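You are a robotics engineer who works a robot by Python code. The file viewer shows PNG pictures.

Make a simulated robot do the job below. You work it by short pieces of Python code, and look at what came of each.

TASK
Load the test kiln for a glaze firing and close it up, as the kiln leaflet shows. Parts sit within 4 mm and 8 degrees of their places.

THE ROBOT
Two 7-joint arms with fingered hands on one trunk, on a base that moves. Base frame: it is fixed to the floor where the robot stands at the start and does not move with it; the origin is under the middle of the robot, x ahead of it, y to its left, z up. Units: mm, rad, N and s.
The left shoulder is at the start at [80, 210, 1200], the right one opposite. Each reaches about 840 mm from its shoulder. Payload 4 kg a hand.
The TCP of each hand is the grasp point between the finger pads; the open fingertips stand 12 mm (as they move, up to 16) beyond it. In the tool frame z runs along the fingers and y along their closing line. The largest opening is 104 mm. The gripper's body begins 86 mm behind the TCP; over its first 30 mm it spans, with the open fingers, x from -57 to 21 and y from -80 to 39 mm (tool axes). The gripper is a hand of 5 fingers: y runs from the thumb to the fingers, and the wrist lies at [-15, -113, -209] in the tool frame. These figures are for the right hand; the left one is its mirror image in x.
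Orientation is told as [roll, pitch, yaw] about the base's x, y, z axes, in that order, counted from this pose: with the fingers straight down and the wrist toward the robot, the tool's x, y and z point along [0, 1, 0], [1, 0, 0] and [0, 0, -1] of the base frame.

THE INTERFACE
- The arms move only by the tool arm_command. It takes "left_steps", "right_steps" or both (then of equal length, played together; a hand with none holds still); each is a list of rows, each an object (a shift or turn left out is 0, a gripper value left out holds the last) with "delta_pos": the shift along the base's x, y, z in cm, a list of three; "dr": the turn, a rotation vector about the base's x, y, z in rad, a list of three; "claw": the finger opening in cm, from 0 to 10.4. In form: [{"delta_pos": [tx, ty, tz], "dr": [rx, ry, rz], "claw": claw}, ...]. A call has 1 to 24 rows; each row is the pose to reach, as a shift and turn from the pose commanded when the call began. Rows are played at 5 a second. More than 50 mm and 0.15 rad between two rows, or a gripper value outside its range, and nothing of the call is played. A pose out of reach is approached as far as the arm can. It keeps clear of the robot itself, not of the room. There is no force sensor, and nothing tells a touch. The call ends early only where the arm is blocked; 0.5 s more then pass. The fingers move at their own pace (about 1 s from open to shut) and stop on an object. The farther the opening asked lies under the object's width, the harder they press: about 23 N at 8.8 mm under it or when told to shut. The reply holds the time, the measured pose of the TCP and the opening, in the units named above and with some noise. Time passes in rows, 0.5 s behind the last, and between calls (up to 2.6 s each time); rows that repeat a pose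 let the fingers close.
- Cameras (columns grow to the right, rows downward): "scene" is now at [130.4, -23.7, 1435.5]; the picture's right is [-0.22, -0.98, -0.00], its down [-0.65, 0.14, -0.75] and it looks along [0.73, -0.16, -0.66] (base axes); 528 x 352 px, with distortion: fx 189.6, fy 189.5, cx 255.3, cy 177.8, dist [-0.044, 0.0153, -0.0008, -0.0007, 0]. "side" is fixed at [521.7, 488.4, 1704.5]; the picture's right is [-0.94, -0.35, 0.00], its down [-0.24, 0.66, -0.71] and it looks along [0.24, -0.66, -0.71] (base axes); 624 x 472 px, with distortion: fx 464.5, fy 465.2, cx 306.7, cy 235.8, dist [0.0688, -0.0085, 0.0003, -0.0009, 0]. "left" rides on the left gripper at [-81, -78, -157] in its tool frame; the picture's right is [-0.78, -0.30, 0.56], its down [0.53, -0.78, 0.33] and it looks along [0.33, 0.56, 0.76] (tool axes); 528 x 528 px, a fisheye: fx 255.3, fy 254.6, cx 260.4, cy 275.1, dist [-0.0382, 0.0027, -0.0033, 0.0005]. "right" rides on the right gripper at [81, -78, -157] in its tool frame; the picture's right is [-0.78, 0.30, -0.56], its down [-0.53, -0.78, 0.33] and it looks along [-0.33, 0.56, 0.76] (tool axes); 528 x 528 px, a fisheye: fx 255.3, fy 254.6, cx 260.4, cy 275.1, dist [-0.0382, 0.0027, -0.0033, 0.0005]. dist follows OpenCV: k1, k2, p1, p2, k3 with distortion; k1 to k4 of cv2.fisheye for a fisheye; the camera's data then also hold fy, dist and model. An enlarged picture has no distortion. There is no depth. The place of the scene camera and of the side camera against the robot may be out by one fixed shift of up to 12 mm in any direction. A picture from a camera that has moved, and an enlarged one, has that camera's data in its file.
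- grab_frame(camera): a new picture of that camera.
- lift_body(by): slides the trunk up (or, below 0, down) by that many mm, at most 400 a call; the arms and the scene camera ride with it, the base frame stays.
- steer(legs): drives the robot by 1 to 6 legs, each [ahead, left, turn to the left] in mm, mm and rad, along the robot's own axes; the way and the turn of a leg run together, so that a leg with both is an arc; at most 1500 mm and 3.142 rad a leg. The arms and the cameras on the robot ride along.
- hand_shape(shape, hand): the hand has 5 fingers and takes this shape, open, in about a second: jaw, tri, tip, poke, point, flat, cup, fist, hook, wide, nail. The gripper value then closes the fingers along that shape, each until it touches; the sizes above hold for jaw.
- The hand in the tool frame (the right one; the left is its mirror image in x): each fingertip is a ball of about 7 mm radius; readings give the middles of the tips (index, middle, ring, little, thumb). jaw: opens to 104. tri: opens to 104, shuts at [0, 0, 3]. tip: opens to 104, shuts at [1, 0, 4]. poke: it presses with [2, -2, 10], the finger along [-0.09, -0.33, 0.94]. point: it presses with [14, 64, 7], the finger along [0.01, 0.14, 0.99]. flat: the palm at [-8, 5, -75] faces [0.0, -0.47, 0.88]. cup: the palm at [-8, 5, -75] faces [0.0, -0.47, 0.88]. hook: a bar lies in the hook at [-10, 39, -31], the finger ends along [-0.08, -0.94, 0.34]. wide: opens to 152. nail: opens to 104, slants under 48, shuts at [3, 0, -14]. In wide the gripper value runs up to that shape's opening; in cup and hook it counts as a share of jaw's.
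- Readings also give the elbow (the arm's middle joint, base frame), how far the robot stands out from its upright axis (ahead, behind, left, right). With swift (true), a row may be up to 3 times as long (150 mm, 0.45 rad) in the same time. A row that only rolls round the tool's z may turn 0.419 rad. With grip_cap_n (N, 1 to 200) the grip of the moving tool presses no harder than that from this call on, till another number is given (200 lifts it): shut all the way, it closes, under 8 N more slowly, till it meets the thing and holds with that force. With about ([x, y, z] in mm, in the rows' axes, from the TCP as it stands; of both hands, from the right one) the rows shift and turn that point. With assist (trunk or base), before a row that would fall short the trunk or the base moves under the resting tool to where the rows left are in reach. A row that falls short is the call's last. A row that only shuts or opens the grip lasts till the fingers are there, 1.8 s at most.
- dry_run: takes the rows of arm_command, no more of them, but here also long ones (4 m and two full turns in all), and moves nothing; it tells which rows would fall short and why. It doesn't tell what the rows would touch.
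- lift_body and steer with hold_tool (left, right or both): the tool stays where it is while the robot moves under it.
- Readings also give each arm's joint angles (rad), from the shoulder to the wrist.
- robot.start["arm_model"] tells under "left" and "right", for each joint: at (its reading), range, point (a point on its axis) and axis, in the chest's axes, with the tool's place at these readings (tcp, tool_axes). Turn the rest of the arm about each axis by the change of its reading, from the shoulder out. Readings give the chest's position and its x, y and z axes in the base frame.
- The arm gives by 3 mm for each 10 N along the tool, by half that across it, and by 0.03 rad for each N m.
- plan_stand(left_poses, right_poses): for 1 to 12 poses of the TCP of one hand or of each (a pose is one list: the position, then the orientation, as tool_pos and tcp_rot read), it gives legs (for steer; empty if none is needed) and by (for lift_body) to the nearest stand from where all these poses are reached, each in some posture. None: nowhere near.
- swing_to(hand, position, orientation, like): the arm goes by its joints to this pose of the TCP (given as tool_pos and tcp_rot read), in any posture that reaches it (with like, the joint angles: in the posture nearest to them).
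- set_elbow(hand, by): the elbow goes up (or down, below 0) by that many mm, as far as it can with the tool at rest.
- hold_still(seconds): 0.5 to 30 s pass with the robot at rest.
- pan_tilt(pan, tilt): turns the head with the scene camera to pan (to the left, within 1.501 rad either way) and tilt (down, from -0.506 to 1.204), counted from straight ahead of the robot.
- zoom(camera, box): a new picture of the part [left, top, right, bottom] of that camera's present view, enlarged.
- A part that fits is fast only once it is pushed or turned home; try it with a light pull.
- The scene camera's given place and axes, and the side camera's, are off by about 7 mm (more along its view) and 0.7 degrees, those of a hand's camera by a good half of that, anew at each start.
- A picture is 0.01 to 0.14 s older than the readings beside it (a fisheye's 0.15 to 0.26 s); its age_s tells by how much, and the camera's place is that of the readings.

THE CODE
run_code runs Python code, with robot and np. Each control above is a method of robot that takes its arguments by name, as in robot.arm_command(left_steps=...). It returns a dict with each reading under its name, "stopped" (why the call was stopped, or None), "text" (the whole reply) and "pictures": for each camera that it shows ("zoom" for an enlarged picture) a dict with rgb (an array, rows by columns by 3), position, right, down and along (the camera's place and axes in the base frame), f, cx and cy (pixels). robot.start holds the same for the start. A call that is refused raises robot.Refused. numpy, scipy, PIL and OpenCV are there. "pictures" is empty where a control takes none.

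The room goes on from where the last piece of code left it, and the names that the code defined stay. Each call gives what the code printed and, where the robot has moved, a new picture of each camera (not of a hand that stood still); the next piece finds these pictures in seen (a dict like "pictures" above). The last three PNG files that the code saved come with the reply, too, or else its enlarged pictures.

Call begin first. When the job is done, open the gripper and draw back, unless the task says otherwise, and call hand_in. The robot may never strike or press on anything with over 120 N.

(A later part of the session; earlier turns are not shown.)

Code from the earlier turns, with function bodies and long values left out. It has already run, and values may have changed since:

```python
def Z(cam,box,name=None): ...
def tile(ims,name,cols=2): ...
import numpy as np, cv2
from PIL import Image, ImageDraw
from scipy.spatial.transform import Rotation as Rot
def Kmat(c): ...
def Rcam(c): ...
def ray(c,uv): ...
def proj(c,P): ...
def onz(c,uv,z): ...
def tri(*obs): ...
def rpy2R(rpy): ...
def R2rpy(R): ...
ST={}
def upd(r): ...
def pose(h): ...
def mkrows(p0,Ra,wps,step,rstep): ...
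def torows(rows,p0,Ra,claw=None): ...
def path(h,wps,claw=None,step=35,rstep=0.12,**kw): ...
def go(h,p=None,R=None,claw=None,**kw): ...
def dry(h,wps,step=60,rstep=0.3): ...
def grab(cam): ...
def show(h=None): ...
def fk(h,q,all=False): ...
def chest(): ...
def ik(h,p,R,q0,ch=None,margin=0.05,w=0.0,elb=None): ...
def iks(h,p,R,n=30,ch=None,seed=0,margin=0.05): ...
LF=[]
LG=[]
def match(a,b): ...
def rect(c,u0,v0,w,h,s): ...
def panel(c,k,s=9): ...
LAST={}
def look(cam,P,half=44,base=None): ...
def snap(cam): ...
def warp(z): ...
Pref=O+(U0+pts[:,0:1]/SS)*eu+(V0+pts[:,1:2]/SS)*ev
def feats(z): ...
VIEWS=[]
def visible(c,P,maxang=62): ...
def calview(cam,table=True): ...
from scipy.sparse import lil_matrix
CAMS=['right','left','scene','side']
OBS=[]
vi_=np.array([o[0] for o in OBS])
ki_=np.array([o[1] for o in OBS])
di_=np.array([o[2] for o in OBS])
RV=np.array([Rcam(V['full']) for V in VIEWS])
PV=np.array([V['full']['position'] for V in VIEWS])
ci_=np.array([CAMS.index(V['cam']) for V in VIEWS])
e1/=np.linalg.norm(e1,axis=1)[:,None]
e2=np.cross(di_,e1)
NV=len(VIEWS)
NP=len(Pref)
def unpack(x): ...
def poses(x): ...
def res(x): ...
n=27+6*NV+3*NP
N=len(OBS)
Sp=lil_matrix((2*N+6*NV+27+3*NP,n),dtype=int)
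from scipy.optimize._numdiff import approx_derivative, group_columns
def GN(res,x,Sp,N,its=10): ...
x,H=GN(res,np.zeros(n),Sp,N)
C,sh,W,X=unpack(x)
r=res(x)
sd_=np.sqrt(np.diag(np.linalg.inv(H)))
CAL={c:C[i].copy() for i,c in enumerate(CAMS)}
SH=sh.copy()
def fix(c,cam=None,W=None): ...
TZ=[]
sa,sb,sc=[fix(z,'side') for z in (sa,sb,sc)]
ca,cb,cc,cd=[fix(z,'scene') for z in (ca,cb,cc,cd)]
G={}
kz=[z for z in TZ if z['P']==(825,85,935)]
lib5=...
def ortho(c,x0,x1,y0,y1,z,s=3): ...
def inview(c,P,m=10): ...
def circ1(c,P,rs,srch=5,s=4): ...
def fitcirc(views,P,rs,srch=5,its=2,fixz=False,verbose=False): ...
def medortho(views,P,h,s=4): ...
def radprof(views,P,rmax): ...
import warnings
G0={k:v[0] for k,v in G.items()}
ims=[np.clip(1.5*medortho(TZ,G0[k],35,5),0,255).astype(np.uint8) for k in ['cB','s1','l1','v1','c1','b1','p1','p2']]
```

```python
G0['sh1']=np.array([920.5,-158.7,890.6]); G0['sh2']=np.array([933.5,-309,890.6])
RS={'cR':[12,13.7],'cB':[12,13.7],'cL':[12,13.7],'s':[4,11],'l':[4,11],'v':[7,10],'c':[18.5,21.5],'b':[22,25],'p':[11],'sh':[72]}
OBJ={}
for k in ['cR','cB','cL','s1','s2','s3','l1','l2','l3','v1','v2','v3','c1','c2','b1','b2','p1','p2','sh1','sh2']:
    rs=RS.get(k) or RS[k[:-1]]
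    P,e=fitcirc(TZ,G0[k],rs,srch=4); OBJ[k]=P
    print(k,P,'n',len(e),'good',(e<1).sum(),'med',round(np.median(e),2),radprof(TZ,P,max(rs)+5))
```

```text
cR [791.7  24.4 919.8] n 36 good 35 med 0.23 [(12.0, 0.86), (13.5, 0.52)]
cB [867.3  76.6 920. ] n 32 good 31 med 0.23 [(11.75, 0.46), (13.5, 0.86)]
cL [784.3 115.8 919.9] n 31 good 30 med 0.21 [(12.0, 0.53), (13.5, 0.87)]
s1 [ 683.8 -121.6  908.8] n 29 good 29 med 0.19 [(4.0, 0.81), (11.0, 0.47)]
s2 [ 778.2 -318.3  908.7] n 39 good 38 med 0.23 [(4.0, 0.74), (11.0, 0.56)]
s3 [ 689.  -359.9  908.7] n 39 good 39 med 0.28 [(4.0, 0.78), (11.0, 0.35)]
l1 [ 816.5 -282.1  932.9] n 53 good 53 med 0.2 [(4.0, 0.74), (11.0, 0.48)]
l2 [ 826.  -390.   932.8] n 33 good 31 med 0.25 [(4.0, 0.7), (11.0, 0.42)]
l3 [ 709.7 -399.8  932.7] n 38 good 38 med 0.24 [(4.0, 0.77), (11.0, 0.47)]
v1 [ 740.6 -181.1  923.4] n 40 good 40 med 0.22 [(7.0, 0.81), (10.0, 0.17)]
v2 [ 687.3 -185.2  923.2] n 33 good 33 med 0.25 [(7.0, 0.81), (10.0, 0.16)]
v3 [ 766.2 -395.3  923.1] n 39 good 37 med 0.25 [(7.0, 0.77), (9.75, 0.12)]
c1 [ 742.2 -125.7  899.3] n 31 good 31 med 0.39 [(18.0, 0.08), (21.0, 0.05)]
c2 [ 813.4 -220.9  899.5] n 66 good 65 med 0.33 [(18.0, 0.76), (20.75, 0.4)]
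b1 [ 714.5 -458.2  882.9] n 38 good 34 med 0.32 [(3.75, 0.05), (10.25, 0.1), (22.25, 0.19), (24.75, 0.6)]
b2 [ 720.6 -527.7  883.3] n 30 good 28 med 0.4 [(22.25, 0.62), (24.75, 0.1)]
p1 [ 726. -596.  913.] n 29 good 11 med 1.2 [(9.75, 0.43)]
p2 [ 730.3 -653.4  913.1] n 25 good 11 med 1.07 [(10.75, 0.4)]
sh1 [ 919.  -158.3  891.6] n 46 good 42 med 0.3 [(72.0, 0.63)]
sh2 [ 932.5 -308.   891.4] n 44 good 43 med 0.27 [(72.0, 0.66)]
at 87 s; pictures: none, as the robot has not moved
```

```python
KC=(OBJ['cR']+OBJ['cB']+OBJ['cL'])/3
ang=[np.arctan2(*(OBJ[k]-KC)[[1,0]])-a for k,a in(('cB',0),('cL',2*np.pi/3),('cR',-2*np.pi/3))]; KY=float(np.mean(ang))
print(KC,KY,ang,[np.linalg.norm(OBJ[k]-KC) for k in('cB','cL','cR')])
def panel_hi(c,k,s=14):
    i=(k-1)%5; j=(k-1)//5
    im=rect(c,-70+80.7*i-2,-88+87.5*j-2,86,92,s).astype(float)
    return np.clip(im*1.45,0,255).astype(np.uint8)
def overlay(c,k,cx,cy,s,items,name):
    im=panel_hi(c,k).copy(); f=14/9; az=np.radians(25); el=np.radians(38)
    M=s*np.array([[np.cos(az),np.sin(az),0],[np.sin(az)*np.sin(el),-np.cos(az)*np.sin(el),-np.cos(el)]])
    for P in items:
        uv=(np.array(P)@M.T+[cx,cy])*f
        cv2.polylines(im,[np.round(uv*16).astype(np.int32)],False,(0,255,255),1,cv2.LINE_AA,4)
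    Image.fromarray(im[380:]).save(name)
def circ(u,v,w,r):
    t=np.linspace(0,2*np.pi,50); return np.c_[u+r*np.cos(t),v+r*np.sin(t),np.full(50,w)]
def octa(a,w):
    t=np.pi/8+np.arange(9)*np.pi/4; r=a/np.cos(np.pi/8); return np.c_[r*np.cos(t),r*np.sin(t),np.full(9,w)]
def boxl(u,v,w,a,b): return np.array([[u-a,v-b,w],[u+a,v-b,w],[u+a,v+b,w],[u-a,v+b,w],[u-a,v-b,w]])
PU={'cB':(0,53),'cL':(-45.9,-26.5),'cR':(45.9,-26.5)}
it=[circ(u,v,0,12.8) for u,v in PU.values()]+[octa(119,0),circ(-39,22.5,39.5,21),circ(39,22.5,39.5,21),boxl(0,-52,0,22,9),boxl(0,-52,12,22,9)]
overlay(LG[1],3,373.7,631.7,2.87,it,'o1.png')
it=[circ(0,0,0,72)]+[circ(45*np.sin(a),45*np.cos(a),63,10) for a in np.radians([60,180,300])]
overlay(LF[2],6,372,622,2.641,it,'o2.png')
cz=[z for z in TZ if inview(z,[690,-315,880],40)]
ims=[]
for z in cz:
    uv=proj(z,[688,-315,878]); h=40*z['f']/((np.array([690,-315,880])-z['position'])@z['along'])
    M=np.array([[150/h,0,150-uv[0]*150/h],[0,150/h,150-uv[1]*150/h]]); ims.append(cv2.warpAffine(z['rgb'],M,(300,300),flags=cv2.INTER_CUBIC))
print([(i,z['v'],z['cam']) for i,z in enumerate(cz)])
tile([np.clip(i*1.5,0,255).astype(np.uint8) for i in ims[:24]],'o3.png',6)
```

```text
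[814.5  72.3 919.9] 0.08103120040807603 [np.float64(0.08120532982211015), np.float64(0.08162698419699854), np.float64(0.08026128720511938)] [np.float64(53.045773501467814), np.float64(52.97507645041677), np.float64(52.991119818178426)]
[(0, 2, 'side'), (1, 2, 'side'), (2, 5, 'right'), (3, 5, 'right'), (4, 5, 'right'), (5, 6, 'right'), (6, 6, 'right'), (7, 8, 'right'), (8, 9, 'right'), (9, 9, 'right'), (10, 10, 'right'), (11, 10, 'right'), (12, 10, 'right'), (13, 11, 'right'), (14, 13, 'left'), (15, 14, 'left'), (16, 14, 'left'), (17, 14, 'left'), (18, 14, 'left'), (19, 17, 'left'), (20, 17, 'left'), (21, 19, 'left'), (22, 19, 'left'), (23, 20, 'left'), (24, 20, 'left'), (25, 21, 'left'), (26, 21, 'left'), (27, 22, 'side'), (28, 22, 'side'), (29, 23, 'scene'), (30, 25, 'scene'), (31, 26, 'scene')]
at 87 s; pictures: o1.png, o2.png, o3.png
```

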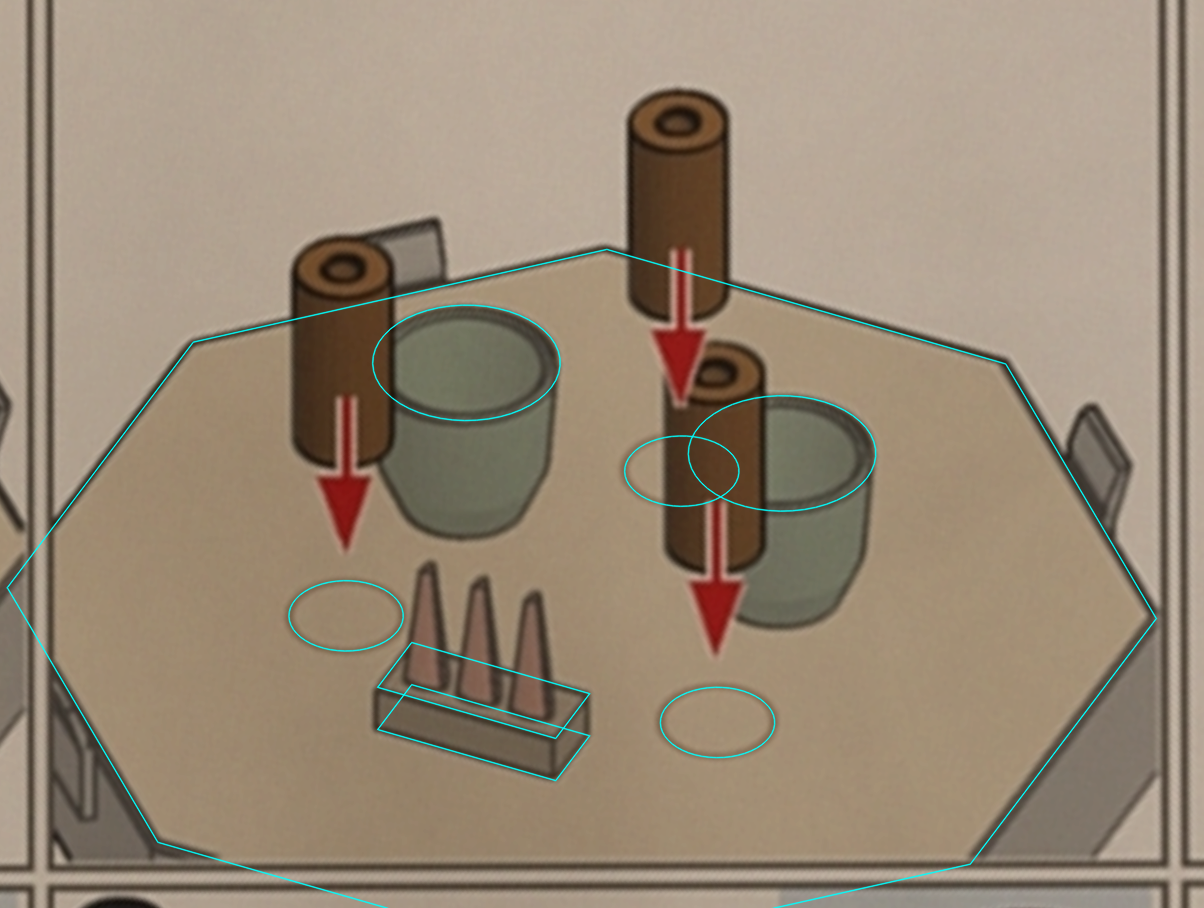

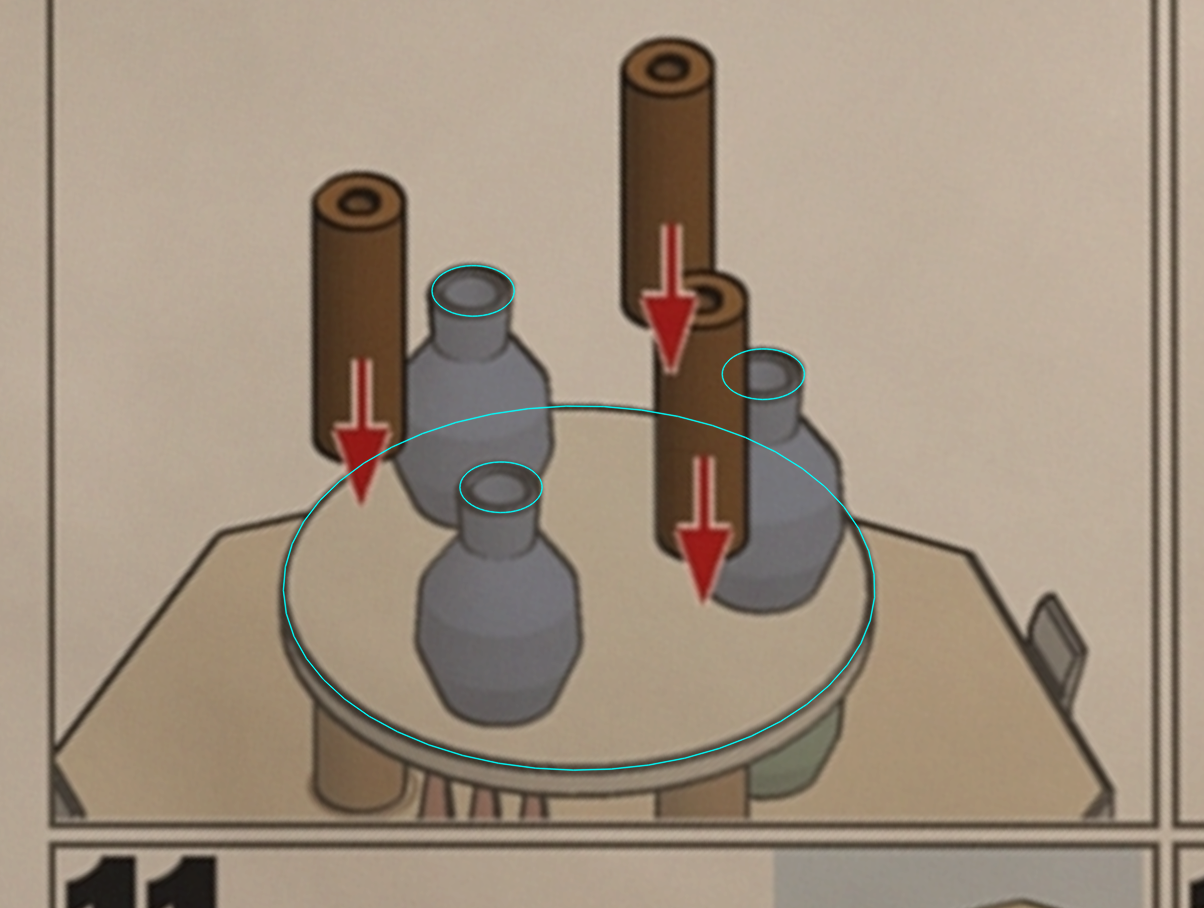

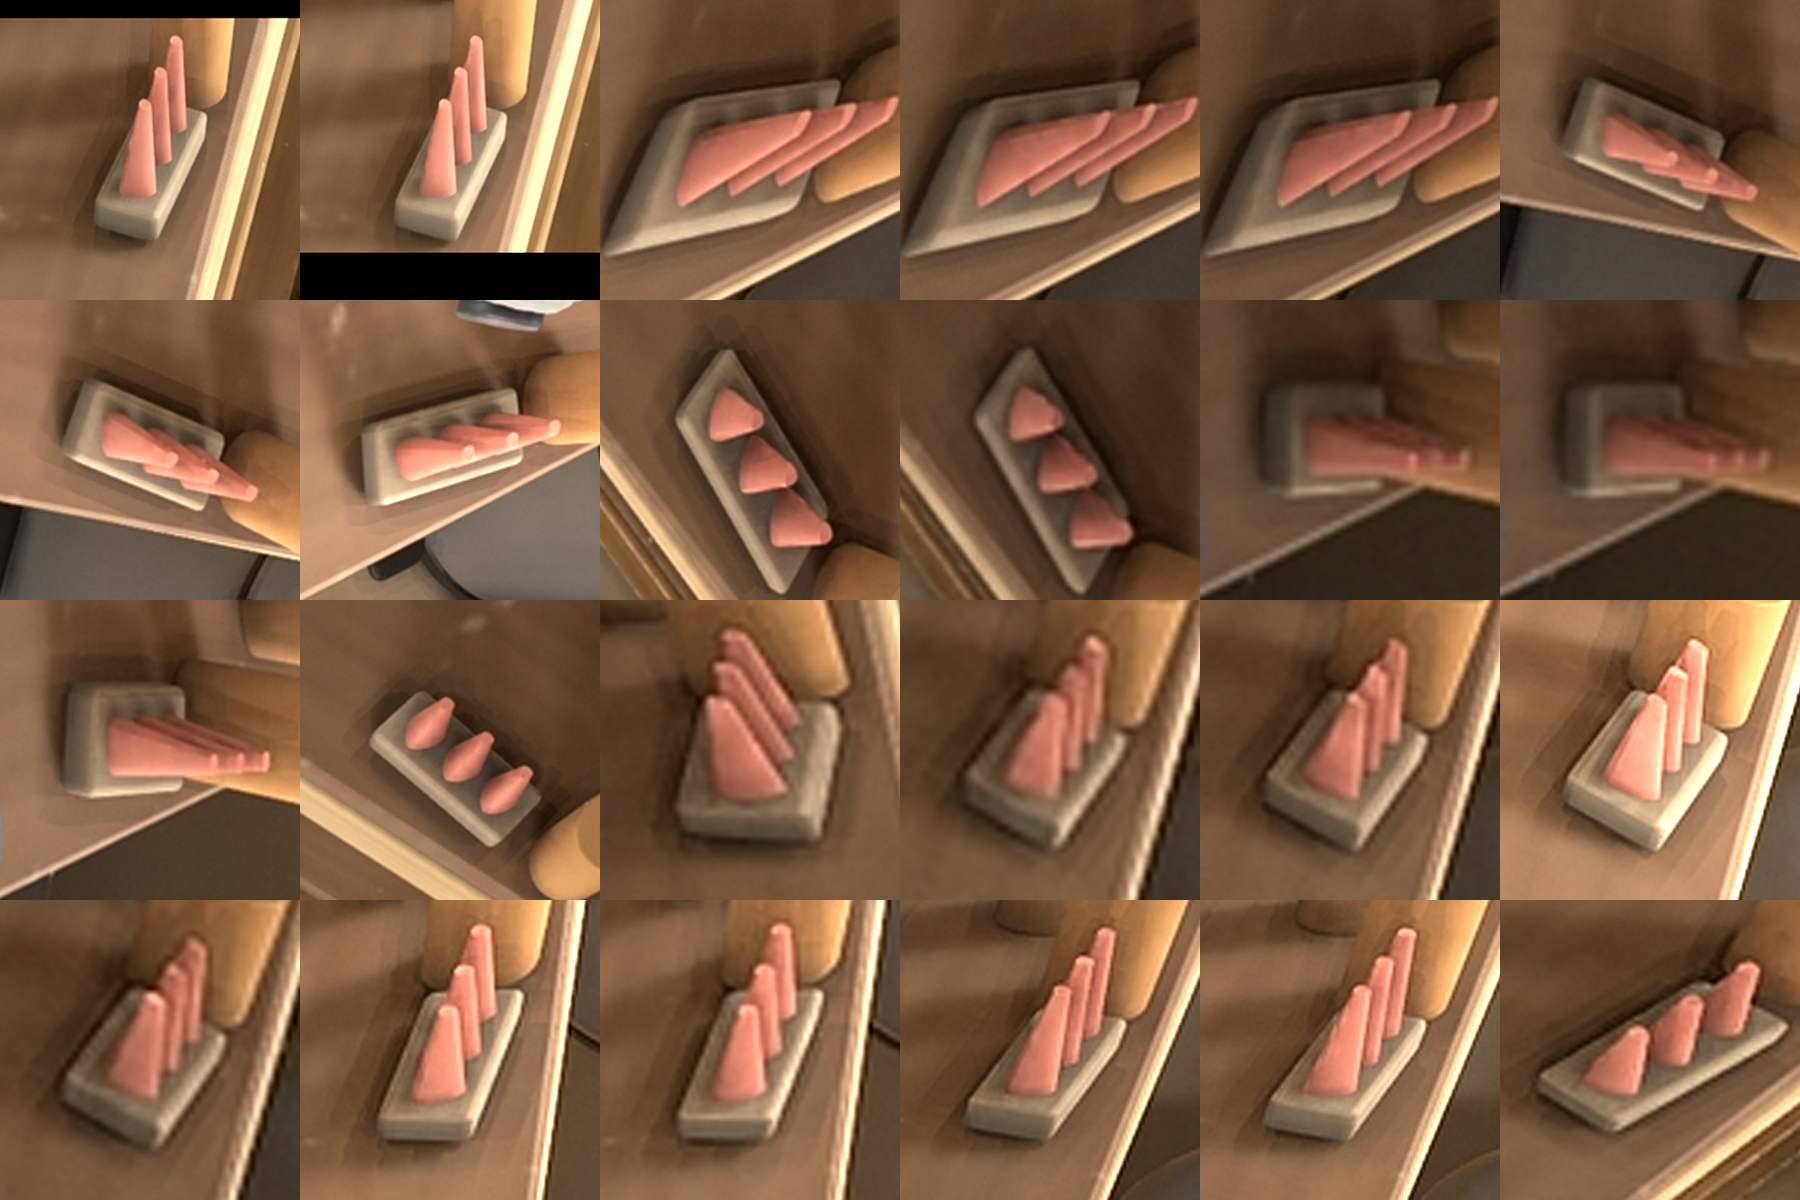

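```python
def crop(z,P,hmm,n=300):
    uv=proj(z,P); h=hmm*z['f']/((np.array(P)-z['position'])@z['along']); k=n/2/h
    M=np.array([[k,0,n/2-uv[0]*k],[0,k,n/2-uv[1]*k]])
    o=dict(z); o['rgb']=cv2.warpAffine(z['rgb'],M,(n,n),flags=cv2.INTER_CUBIC); o['f']=z['f']*k; o['cx']=z['cx']*k+M[0,2]; o['cy']=z['cy']*k+M[1,2]
    return o
def br(im,g=1.5): return np.clip((im['rgb'] if isinstance(im,dict) else im).astype(float)*g,0,255).astype(np.uint8)
cc_=[crop(z,[688,-315,878],40) for z in cz]
for nm,o in [('tip1',[(0,(145,102)),(7,(468-300,452-300)),(13,(447-300,702-600)),(21,(1062-900,989-900))]),('tip2',[(0,(160,70)),(7,(512-300,439-300)),(13,(487-300,736-600)),(21,(1083-900,960-900))]),('tip3',[(0,(175,39)),(7,(554-300,427-300)),(13,(527-300,770-600)),(21,(1106-900,931-900))])]:
    print(nm,tri(*[(cc_[i],uv) for i,uv in o]))
tile([br(ortho(cz[i],650,720,-355,-285,871.5,7)) for i in (0,7,13,9,21,29)],'o1.png',3)
sz=[z for z in TZ if z['P']==(940,-230,900)]
print([(z['v'],z['cam']) for z in sz])
tile([br(z) for z in sz[:12]],'o2.png',4)
```

```text
tip1 (array([ 688.9, -306.4,  903.5]), [0.2, 0.4, 0.2, 0.3])
tip2 (array([ 688.5, -319.3,  903.5]), [0.2, 0.3, 0.3, 0.2])
tip3 (array([ 688. , -332.3,  903.5]), [0.1, 0.4, 0.5, 0.4])
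[(0, 'right'), (1, 'scene'), (2, 'side'), (3, 'right'), (4, 'right'), (5, 'right'), (6, 'right'), (7, 'right'), (8, 'right'), (9, 'right'), (10, 'right'), (11, 'right'), (13, 'left'), (14, 'left'), (16, 'left'), (17, 'left'), (19, 'left'), (20, 'left'), (21, 'left'), (22, 'side'), (23, 'scene'), (24, 'scene'), (25, 'scene'), (26, 'scene')]
at 87 s; pictures: o1.png
```

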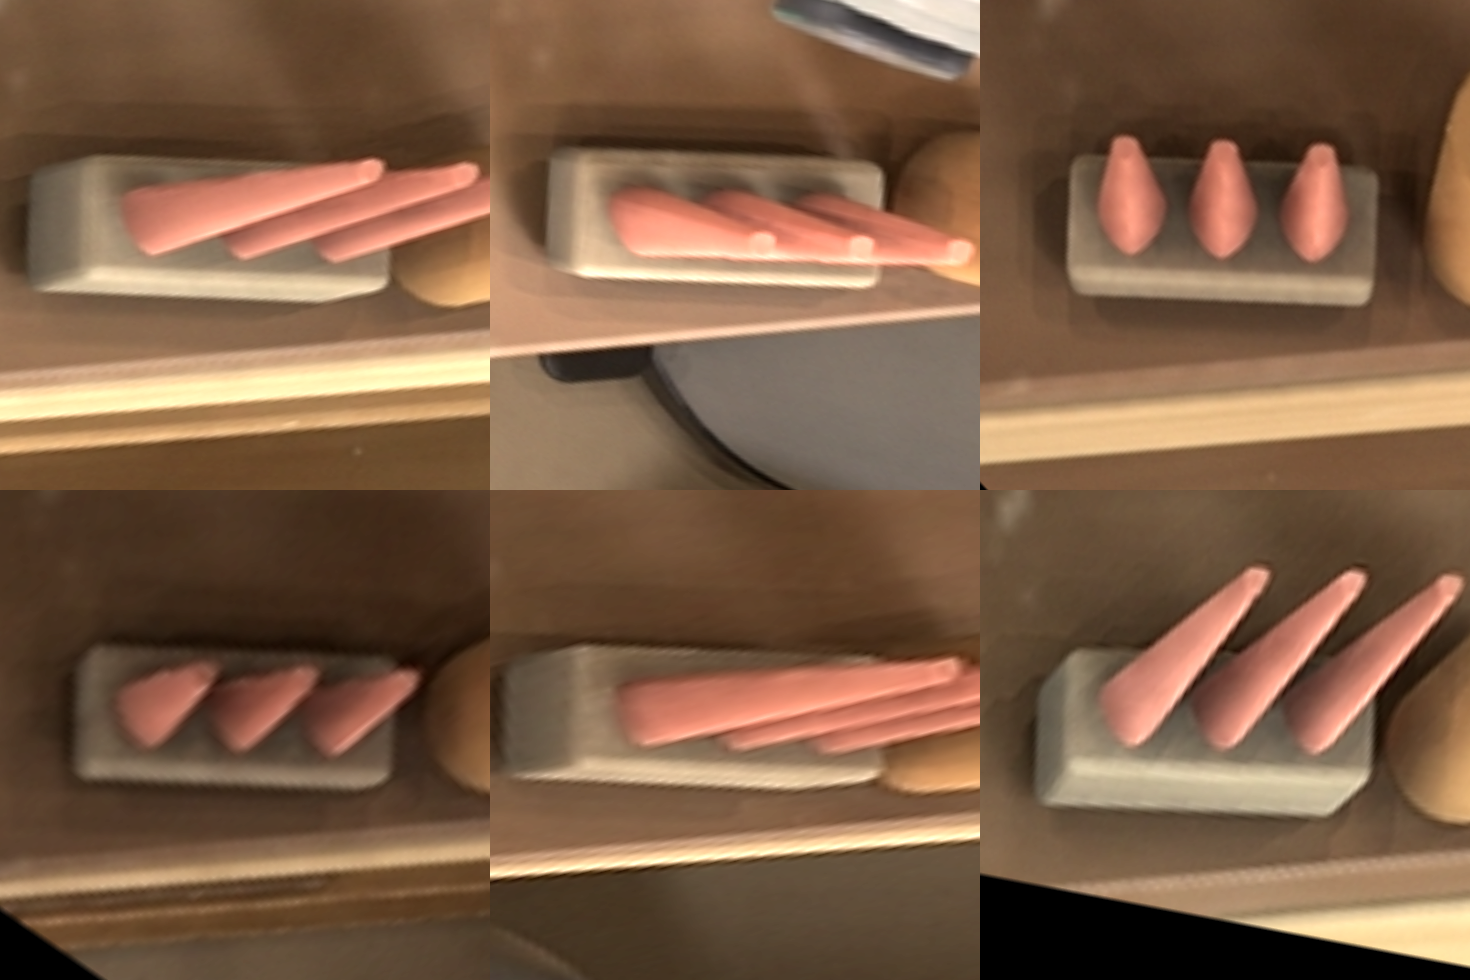

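View /workdir/runs/start0/o2.png

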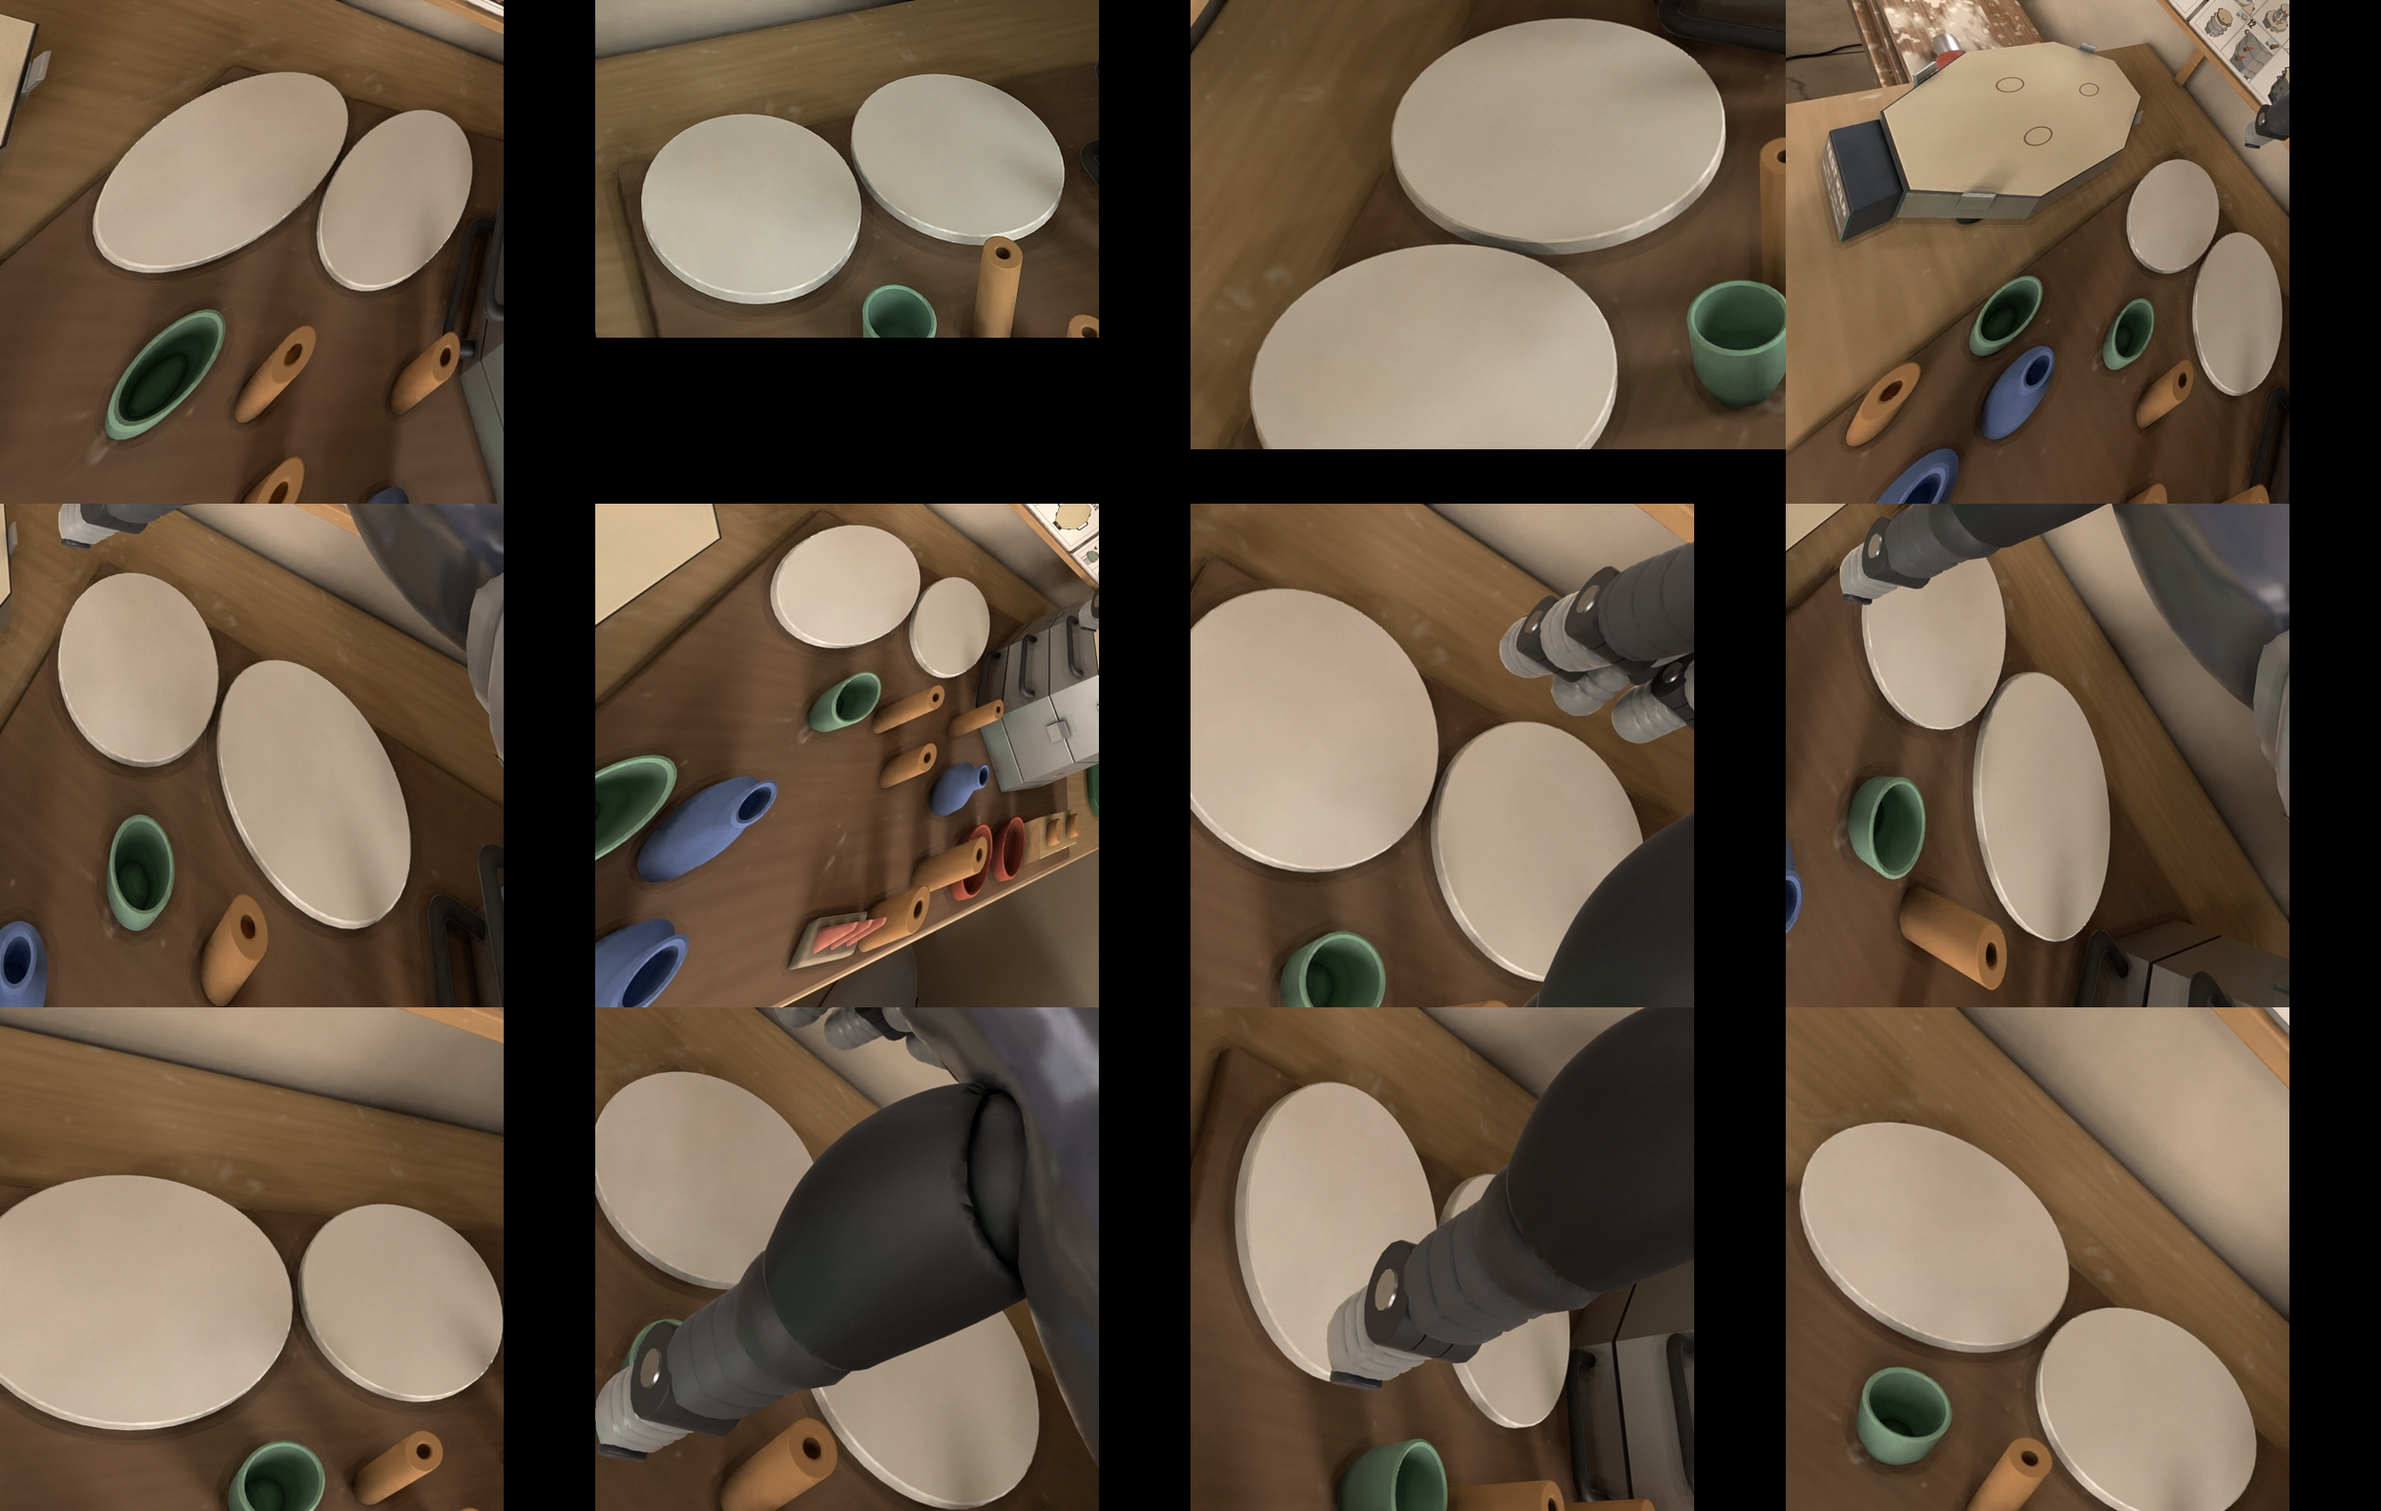

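```python
def grip(h,mm,n=1,**kw):
    r=upd(robot.arm_command(**{h+'_steps':[{'claw':mm/10}]*n},**kw)); return r
def S_(cam): return fix(snap(cam))
def L_(cam,P,hmm=None,half=None):
    c=LAST[cam]
    if half is None: half=float(np.clip(c['f']*hmm/np.linalg.norm(np.array(P)-c['position']),20,170))
    return fix(look(cam,P,half,base=fix(c)))
go('right',[700,-100,1120],rpy2R([0,0,0]))
FT={}; IM={}
for shp,gaps in [('tip',[104,60,42,30,22,10]),('tri',[104,60,42,30,22,10]),('jaw',[104,60,42,22,10]),('wide',[152,144,130])]:
    upd(robot.hand_shape(shape=shp,hand='right'))
    for g in gaps:
        grip('right',g); upd(robot.hold_still(seconds=0.5)); FT[shp,g]=np.array(ST['right_fingertips']); print(shp,g,ST['right_finger_gap'],ST['right_fingertips'])
        if g in(42,152):
            L=[]
            for cam in ['left','side','scene','right']:
                snap(cam); L.append(L_(cam,pose('right')[0]+[0,0,40],110))
            IM[shp]=L
for shp in ['tip','tri','wide']: tile([br(i,1.3) for i in IM[shp]],f'h_{shp}.png',2)
```

```text
tip 104 103.9 [[-0.2, 57.8, 2.3], [-8.6, -3.4, -46.7], [-25.0, -8.1, -54.9], [-37.0, -7.4, -62.3], [-0.1, -59.6, 2.3]]
tip 60 59.2 [[-0.4, 37.4, 4.3], [-8.6, -3.4, -46.7], [-24.4, -6.7, -55.2], [-36.1, -7.7, -61.8], [-0.2, -38.8, 3.5]]
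tip 42 41.4 [[-0.6, 27.8, 4.6], [-8.6, -3.4, -46.7], [-24.4, -6.7, -55.2], [-35.2, -8.8, -62.0], [0.3, -29.0, 3.4]]
tip 30 27.9 [[-0.7, 22.0, 4.2], [-8.6, -3.4, -46.7], [-24.4, -6.7, -55.2], [-36.6, -8.4, -60.9], [0.2, -23.3, 3.6]]
tip 22 22.7 [[0.5, 18.0, 4.3], [-8.6, -3.4, -46.7], [-24.4, -6.7, -55.2], [-36.2, -8.2, -61.9], [-0.2, -18.9, 1.5]]
tip 10 11.1 [[0.3, 11.6, 4.4], [-9.3, -4.2, -47.7], [-24.5, -6.9, -55.6], [-36.7, -7.7, -61.1], [0.0, -13.4, 3.4]]
tri 104 102.8 [[7.5, 54.1, 3.7], [-8.3, 59.1, 3.6], [-24.5, -6.9, -55.6], [-36.7, -7.7, -61.1], [0.2, -59.3, 2.3]]
tri 60 59.9 [[8.6, 36.7, 4.0], [-9.5, 37.3, 4.1], [-24.5, -6.9, -55.6], [-36.7, -7.7, -61.1], [0.5, -37.7, 1.9]]
tri 42 43.1 [[9.1, 27.8, 4.3], [-9.2, 28.0, 4.2], [-24.5, -6.9, -55.6], [-36.7, -7.7, -61.1], [-0.3, -29.0, 2.3]]
tri 30 31.2 [[9.0, 21.7, 4.0], [-9.2, 21.9, 3.5], [-25.6, -7.1, -54.8], [-37.8, -6.9, -61.8], [-0.5, -22.8, 2.3]]
tri 22 20.5 [[9.5, 18.3, 4.3], [-8.8, 18.1, 3.9], [-25.6, -7.1, -54.8], [-35.4, -7.7, -62.1], [-0.4, -19.1, 3.2]]
tri 10 9.3 [[8.2, 11.8, 4.4], [-7.8, 11.9, 3.6], [-25.6, -7.1, -54.8], [-35.4, -7.7, -62.1], [0.0, -12.7, 2.9]]
jaw 104 97.1 [[6.7, 58.2, 3.0], [-11.2, 59.9, 3.3], [-28.0, 58.9, 0.2], [-42.3, 55.1, -17.7], [-0.2, -58.5, 1.0]]
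jaw 60 59.8 [[6.2, 37.0, 4.2], [-10.9, 37.6, 4.2], [-27.1, 38.0, -0.1], [-41.8, 40.6, -12.0], [-0.3, -37.9, 2.8]]
jaw 42 41.9 [[5.9, 27.7, 3.4], [-11.4, 28.3, 3.9], [-27.5, 28.3, 0.0], [-42.2, 31.5, -12.4], [-0.8, -29.9, 2.9]]
jaw 22 20.1 [[6.1, 18.4, 3.9], [-11.0, 18.6, 4.1], [-27.4, 19.2, 0.0], [-43.0, 21.2, -11.7], [0.6, -19.3, 3.9]]
jaw 10 9.3 [[6.0, 12.2, 3.3], [-10.8, 12.1, 4.3], [-27.8, 12.6, 0.6], [-43.2, 14.8, -12.6], [0.0, -12.8, 2.5]]
wide 152 152.1 [[6.7, 82.8, -14.9], [-11.1, 83.9, -12.5], [-27.5, 82.8, -16.8], [-46.7, 77.2, -38.9], [0.3, -83.2, -14.8]]
wide 144 144.6 [[5.8, 78.2, -10.2], [-10.8, 79.2, -10.1], [-26.9, 80.2, -14.1], [-44.1, 72.6, -31.2], [0.4, -78.8, -10.8]]
wide 130 129.6 [[6.1, 71.4, -4.7], [-11.4, 72.8, -4.2], [-26.8, 73.4, -8.4], [-43.1, 67.9, -28.2], [-0.7, -73.0, -6.2]]
at 124 s; pictures: scene, right, side, h_tip.png, h_tri.png, h_wide.png
```

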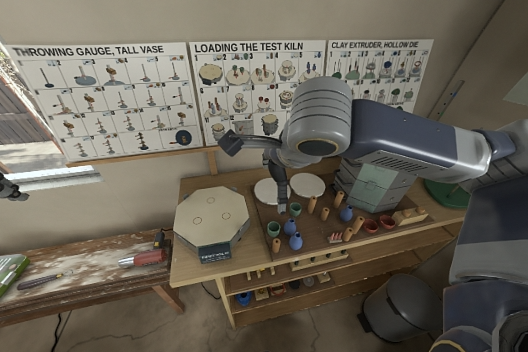

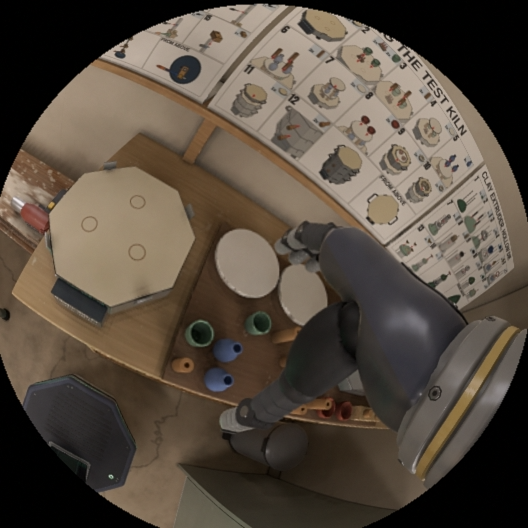

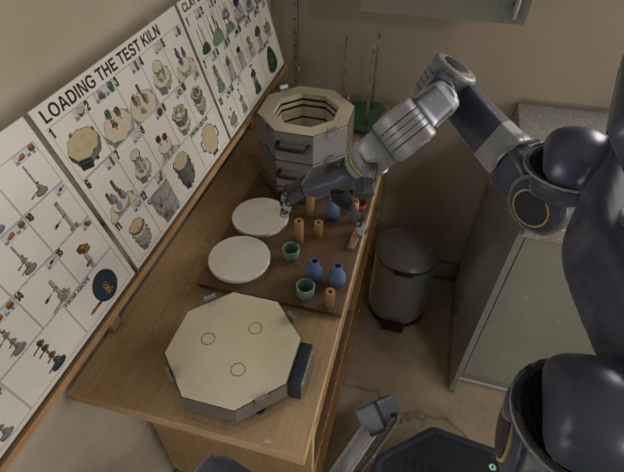

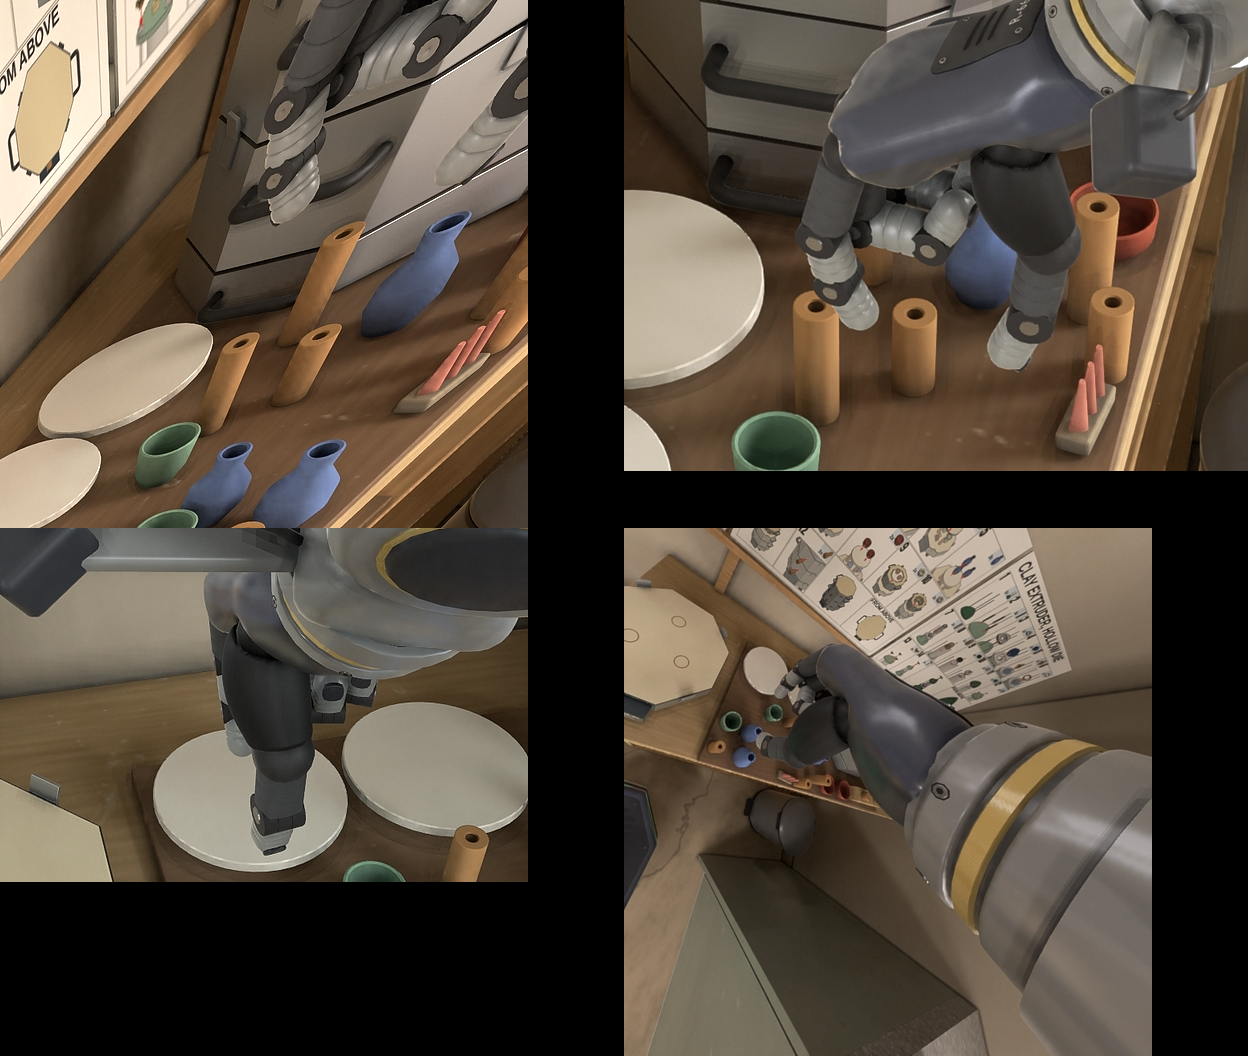

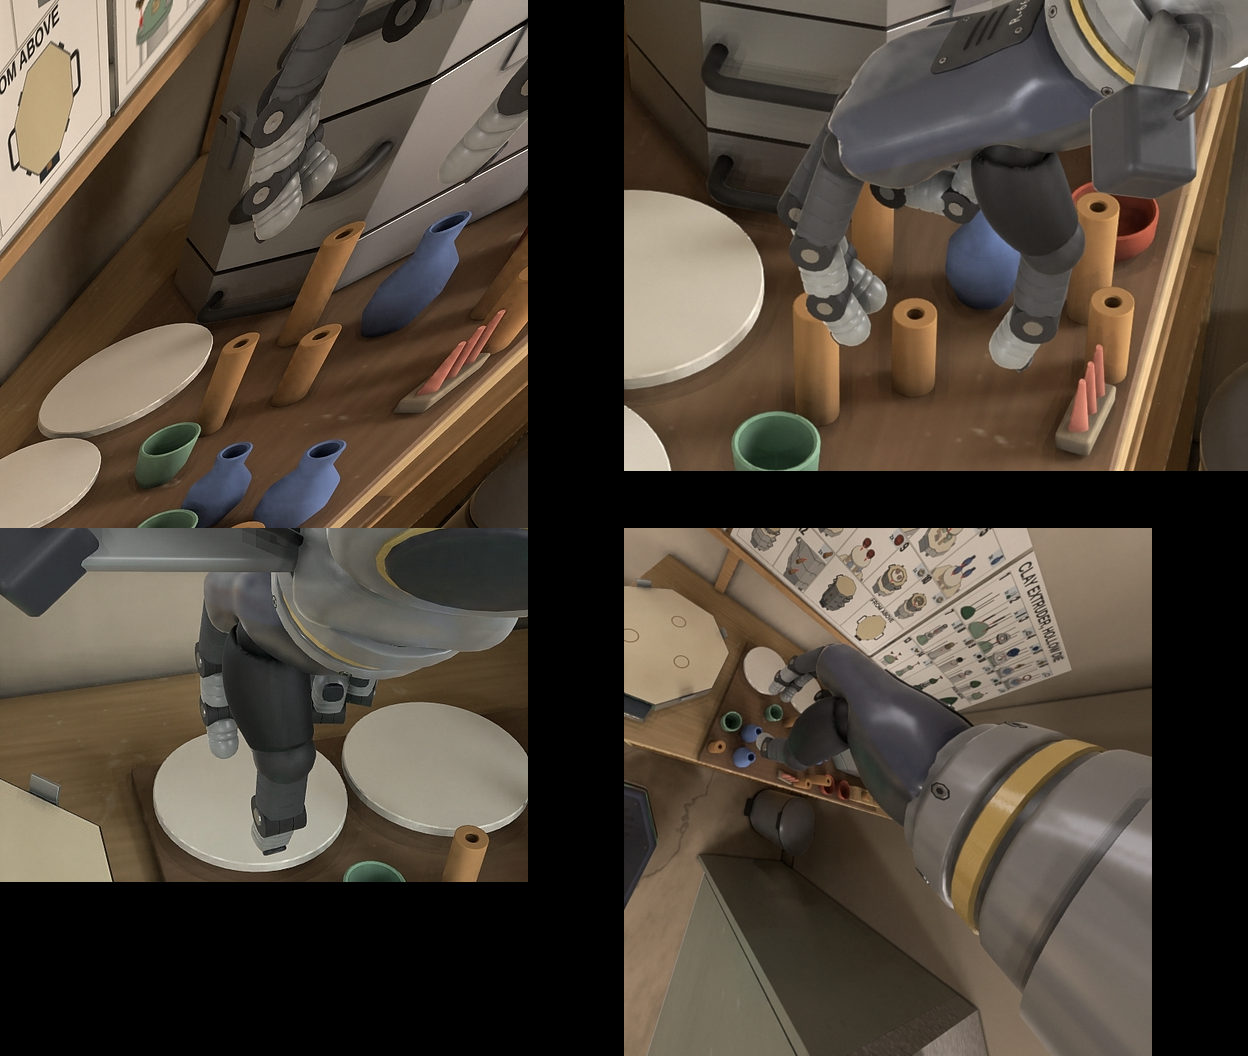

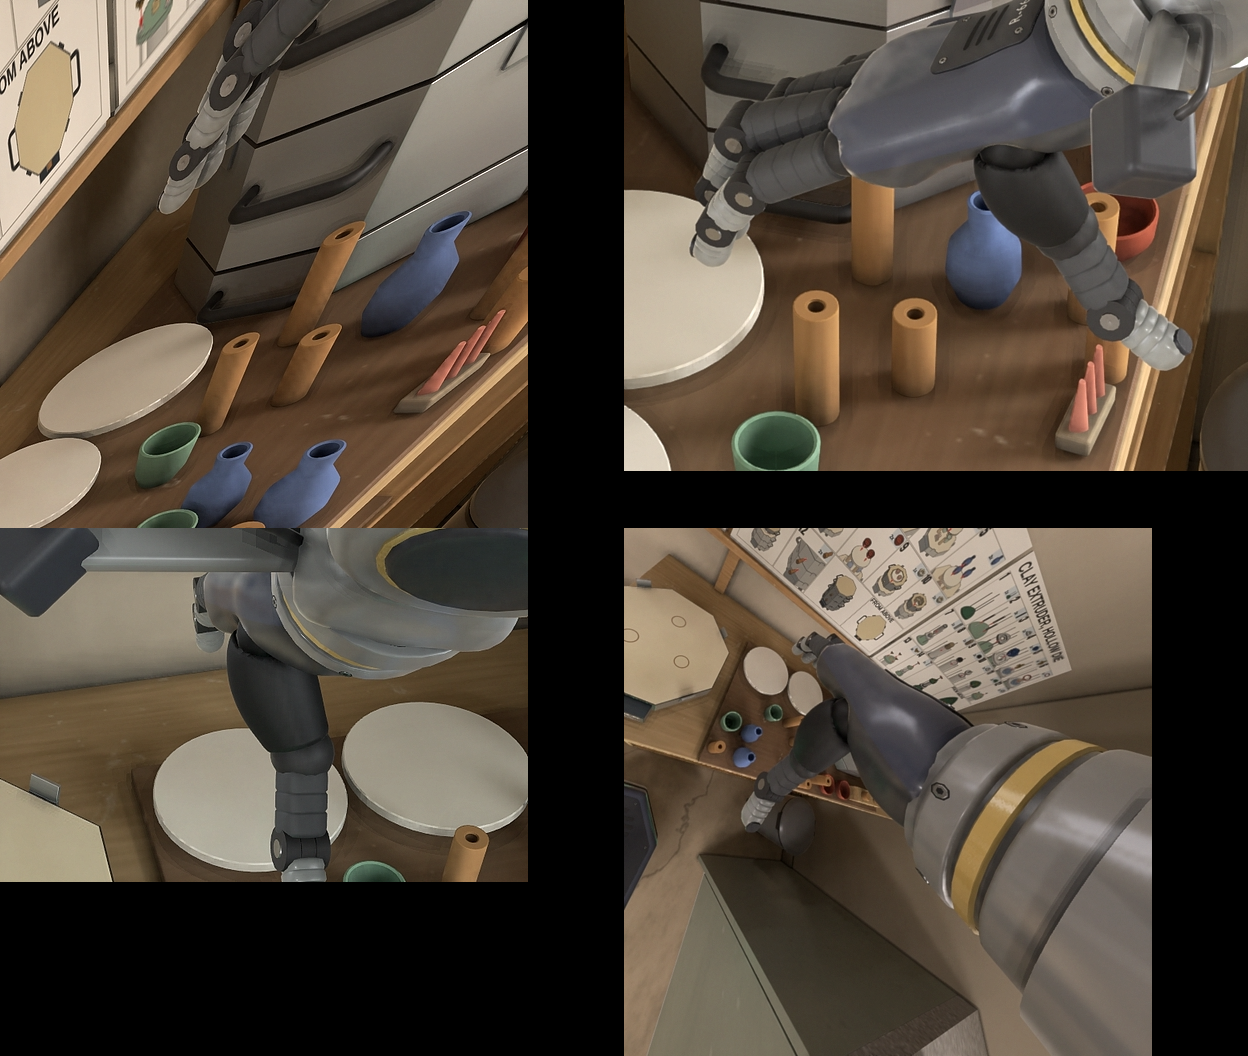

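```python
Rside=Rot.from_rotvec([0,-0.55,0]).as_matrix()@rpy2R([0,0,np.pi/2])
t=dry('right',[([760,-40,1180],Rside)]); print(t)
def toolview(c,h,x,s=4,y0=-110,y1=110,z0=-140,z1=30):
    p,R=np.array(c['st'][h+'_tool_pos']),rpy2R(c['st'][h+'_tcp_rot'])
    Y,Zz=np.meshgrid(y1-np.arange((y1-y0)*s)/s,z0+np.arange((z1-z0)*s)/s)
    P=np.c_[np.full(Y.size,x),Y.ravel(),Zz.ravel()]@R.T+p
    uv=proj(c,P).reshape(Y.shape+(2,)).astype(np.float32); im=br(cv2.remap(c['rgb'],uv[...,0],uv[...,1],cv2.INTER_CUBIC),1.3).copy()
    for y in range(-100,101,20): cv2.line(im,(int((y1-y)*s),0),(int((y1-y)*s),im.shape[0]),(255,255,0) if y==0 else (0,160,160),1); cv2.putText(im,str(y),(int((y1-y)*s)+2,12),0,0.4,(255,0,0))
    for z in range(-120,21,20): cv2.line(im,(0,int((z-z0)*s)),(im.shape[1],int((z-z0)*s)),(255,255,0) if z==0 else (0,160,160),1); cv2.putText(im,str(z),(2,int((z-z0)*s)-2),0,0.4,(255,0,0))
    return im
if 'every row' in t:
    go('right',[760,-40,1180],Rside); show('right'); L=[]
    for shp,g in [('wide',144),('tri',55),('tri',20),('tip',18)]:
        if ST['right_shape']!=shp: upd(robot.hand_shape(shape=shp,hand='right'))
        grip('right',g); upd(robot.hold_still(seconds=0.5)); snap('scene'); p,R=pose('right'); z=L_('scene',p+R@[0,0,-50],150); L.append(toolview(z,'right',4,3))
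    tile(L,'h2.png',2)
```

```text
every row is in reach
right fingertips at the last pose, as now bent (base frame): [[752.0, 31.0, 1181.0], [767.0, 33.0, 1189.0], [778.0, 33.0, 1201.0], [782.0, 28.0, 1227.0], [757.0, -113.0, 1186.0]]
right [760.8, -39.6, 1181.1] [-0.551, 0.004, 1.576] gap 129.6 elbow [574.0, -396.0, 1217.0] q [0.63, 1.66, -1.01, 1.7, 1.62, -1.3, -0.64]
at 137 s; pictures: scene, right, side, h2.png
```

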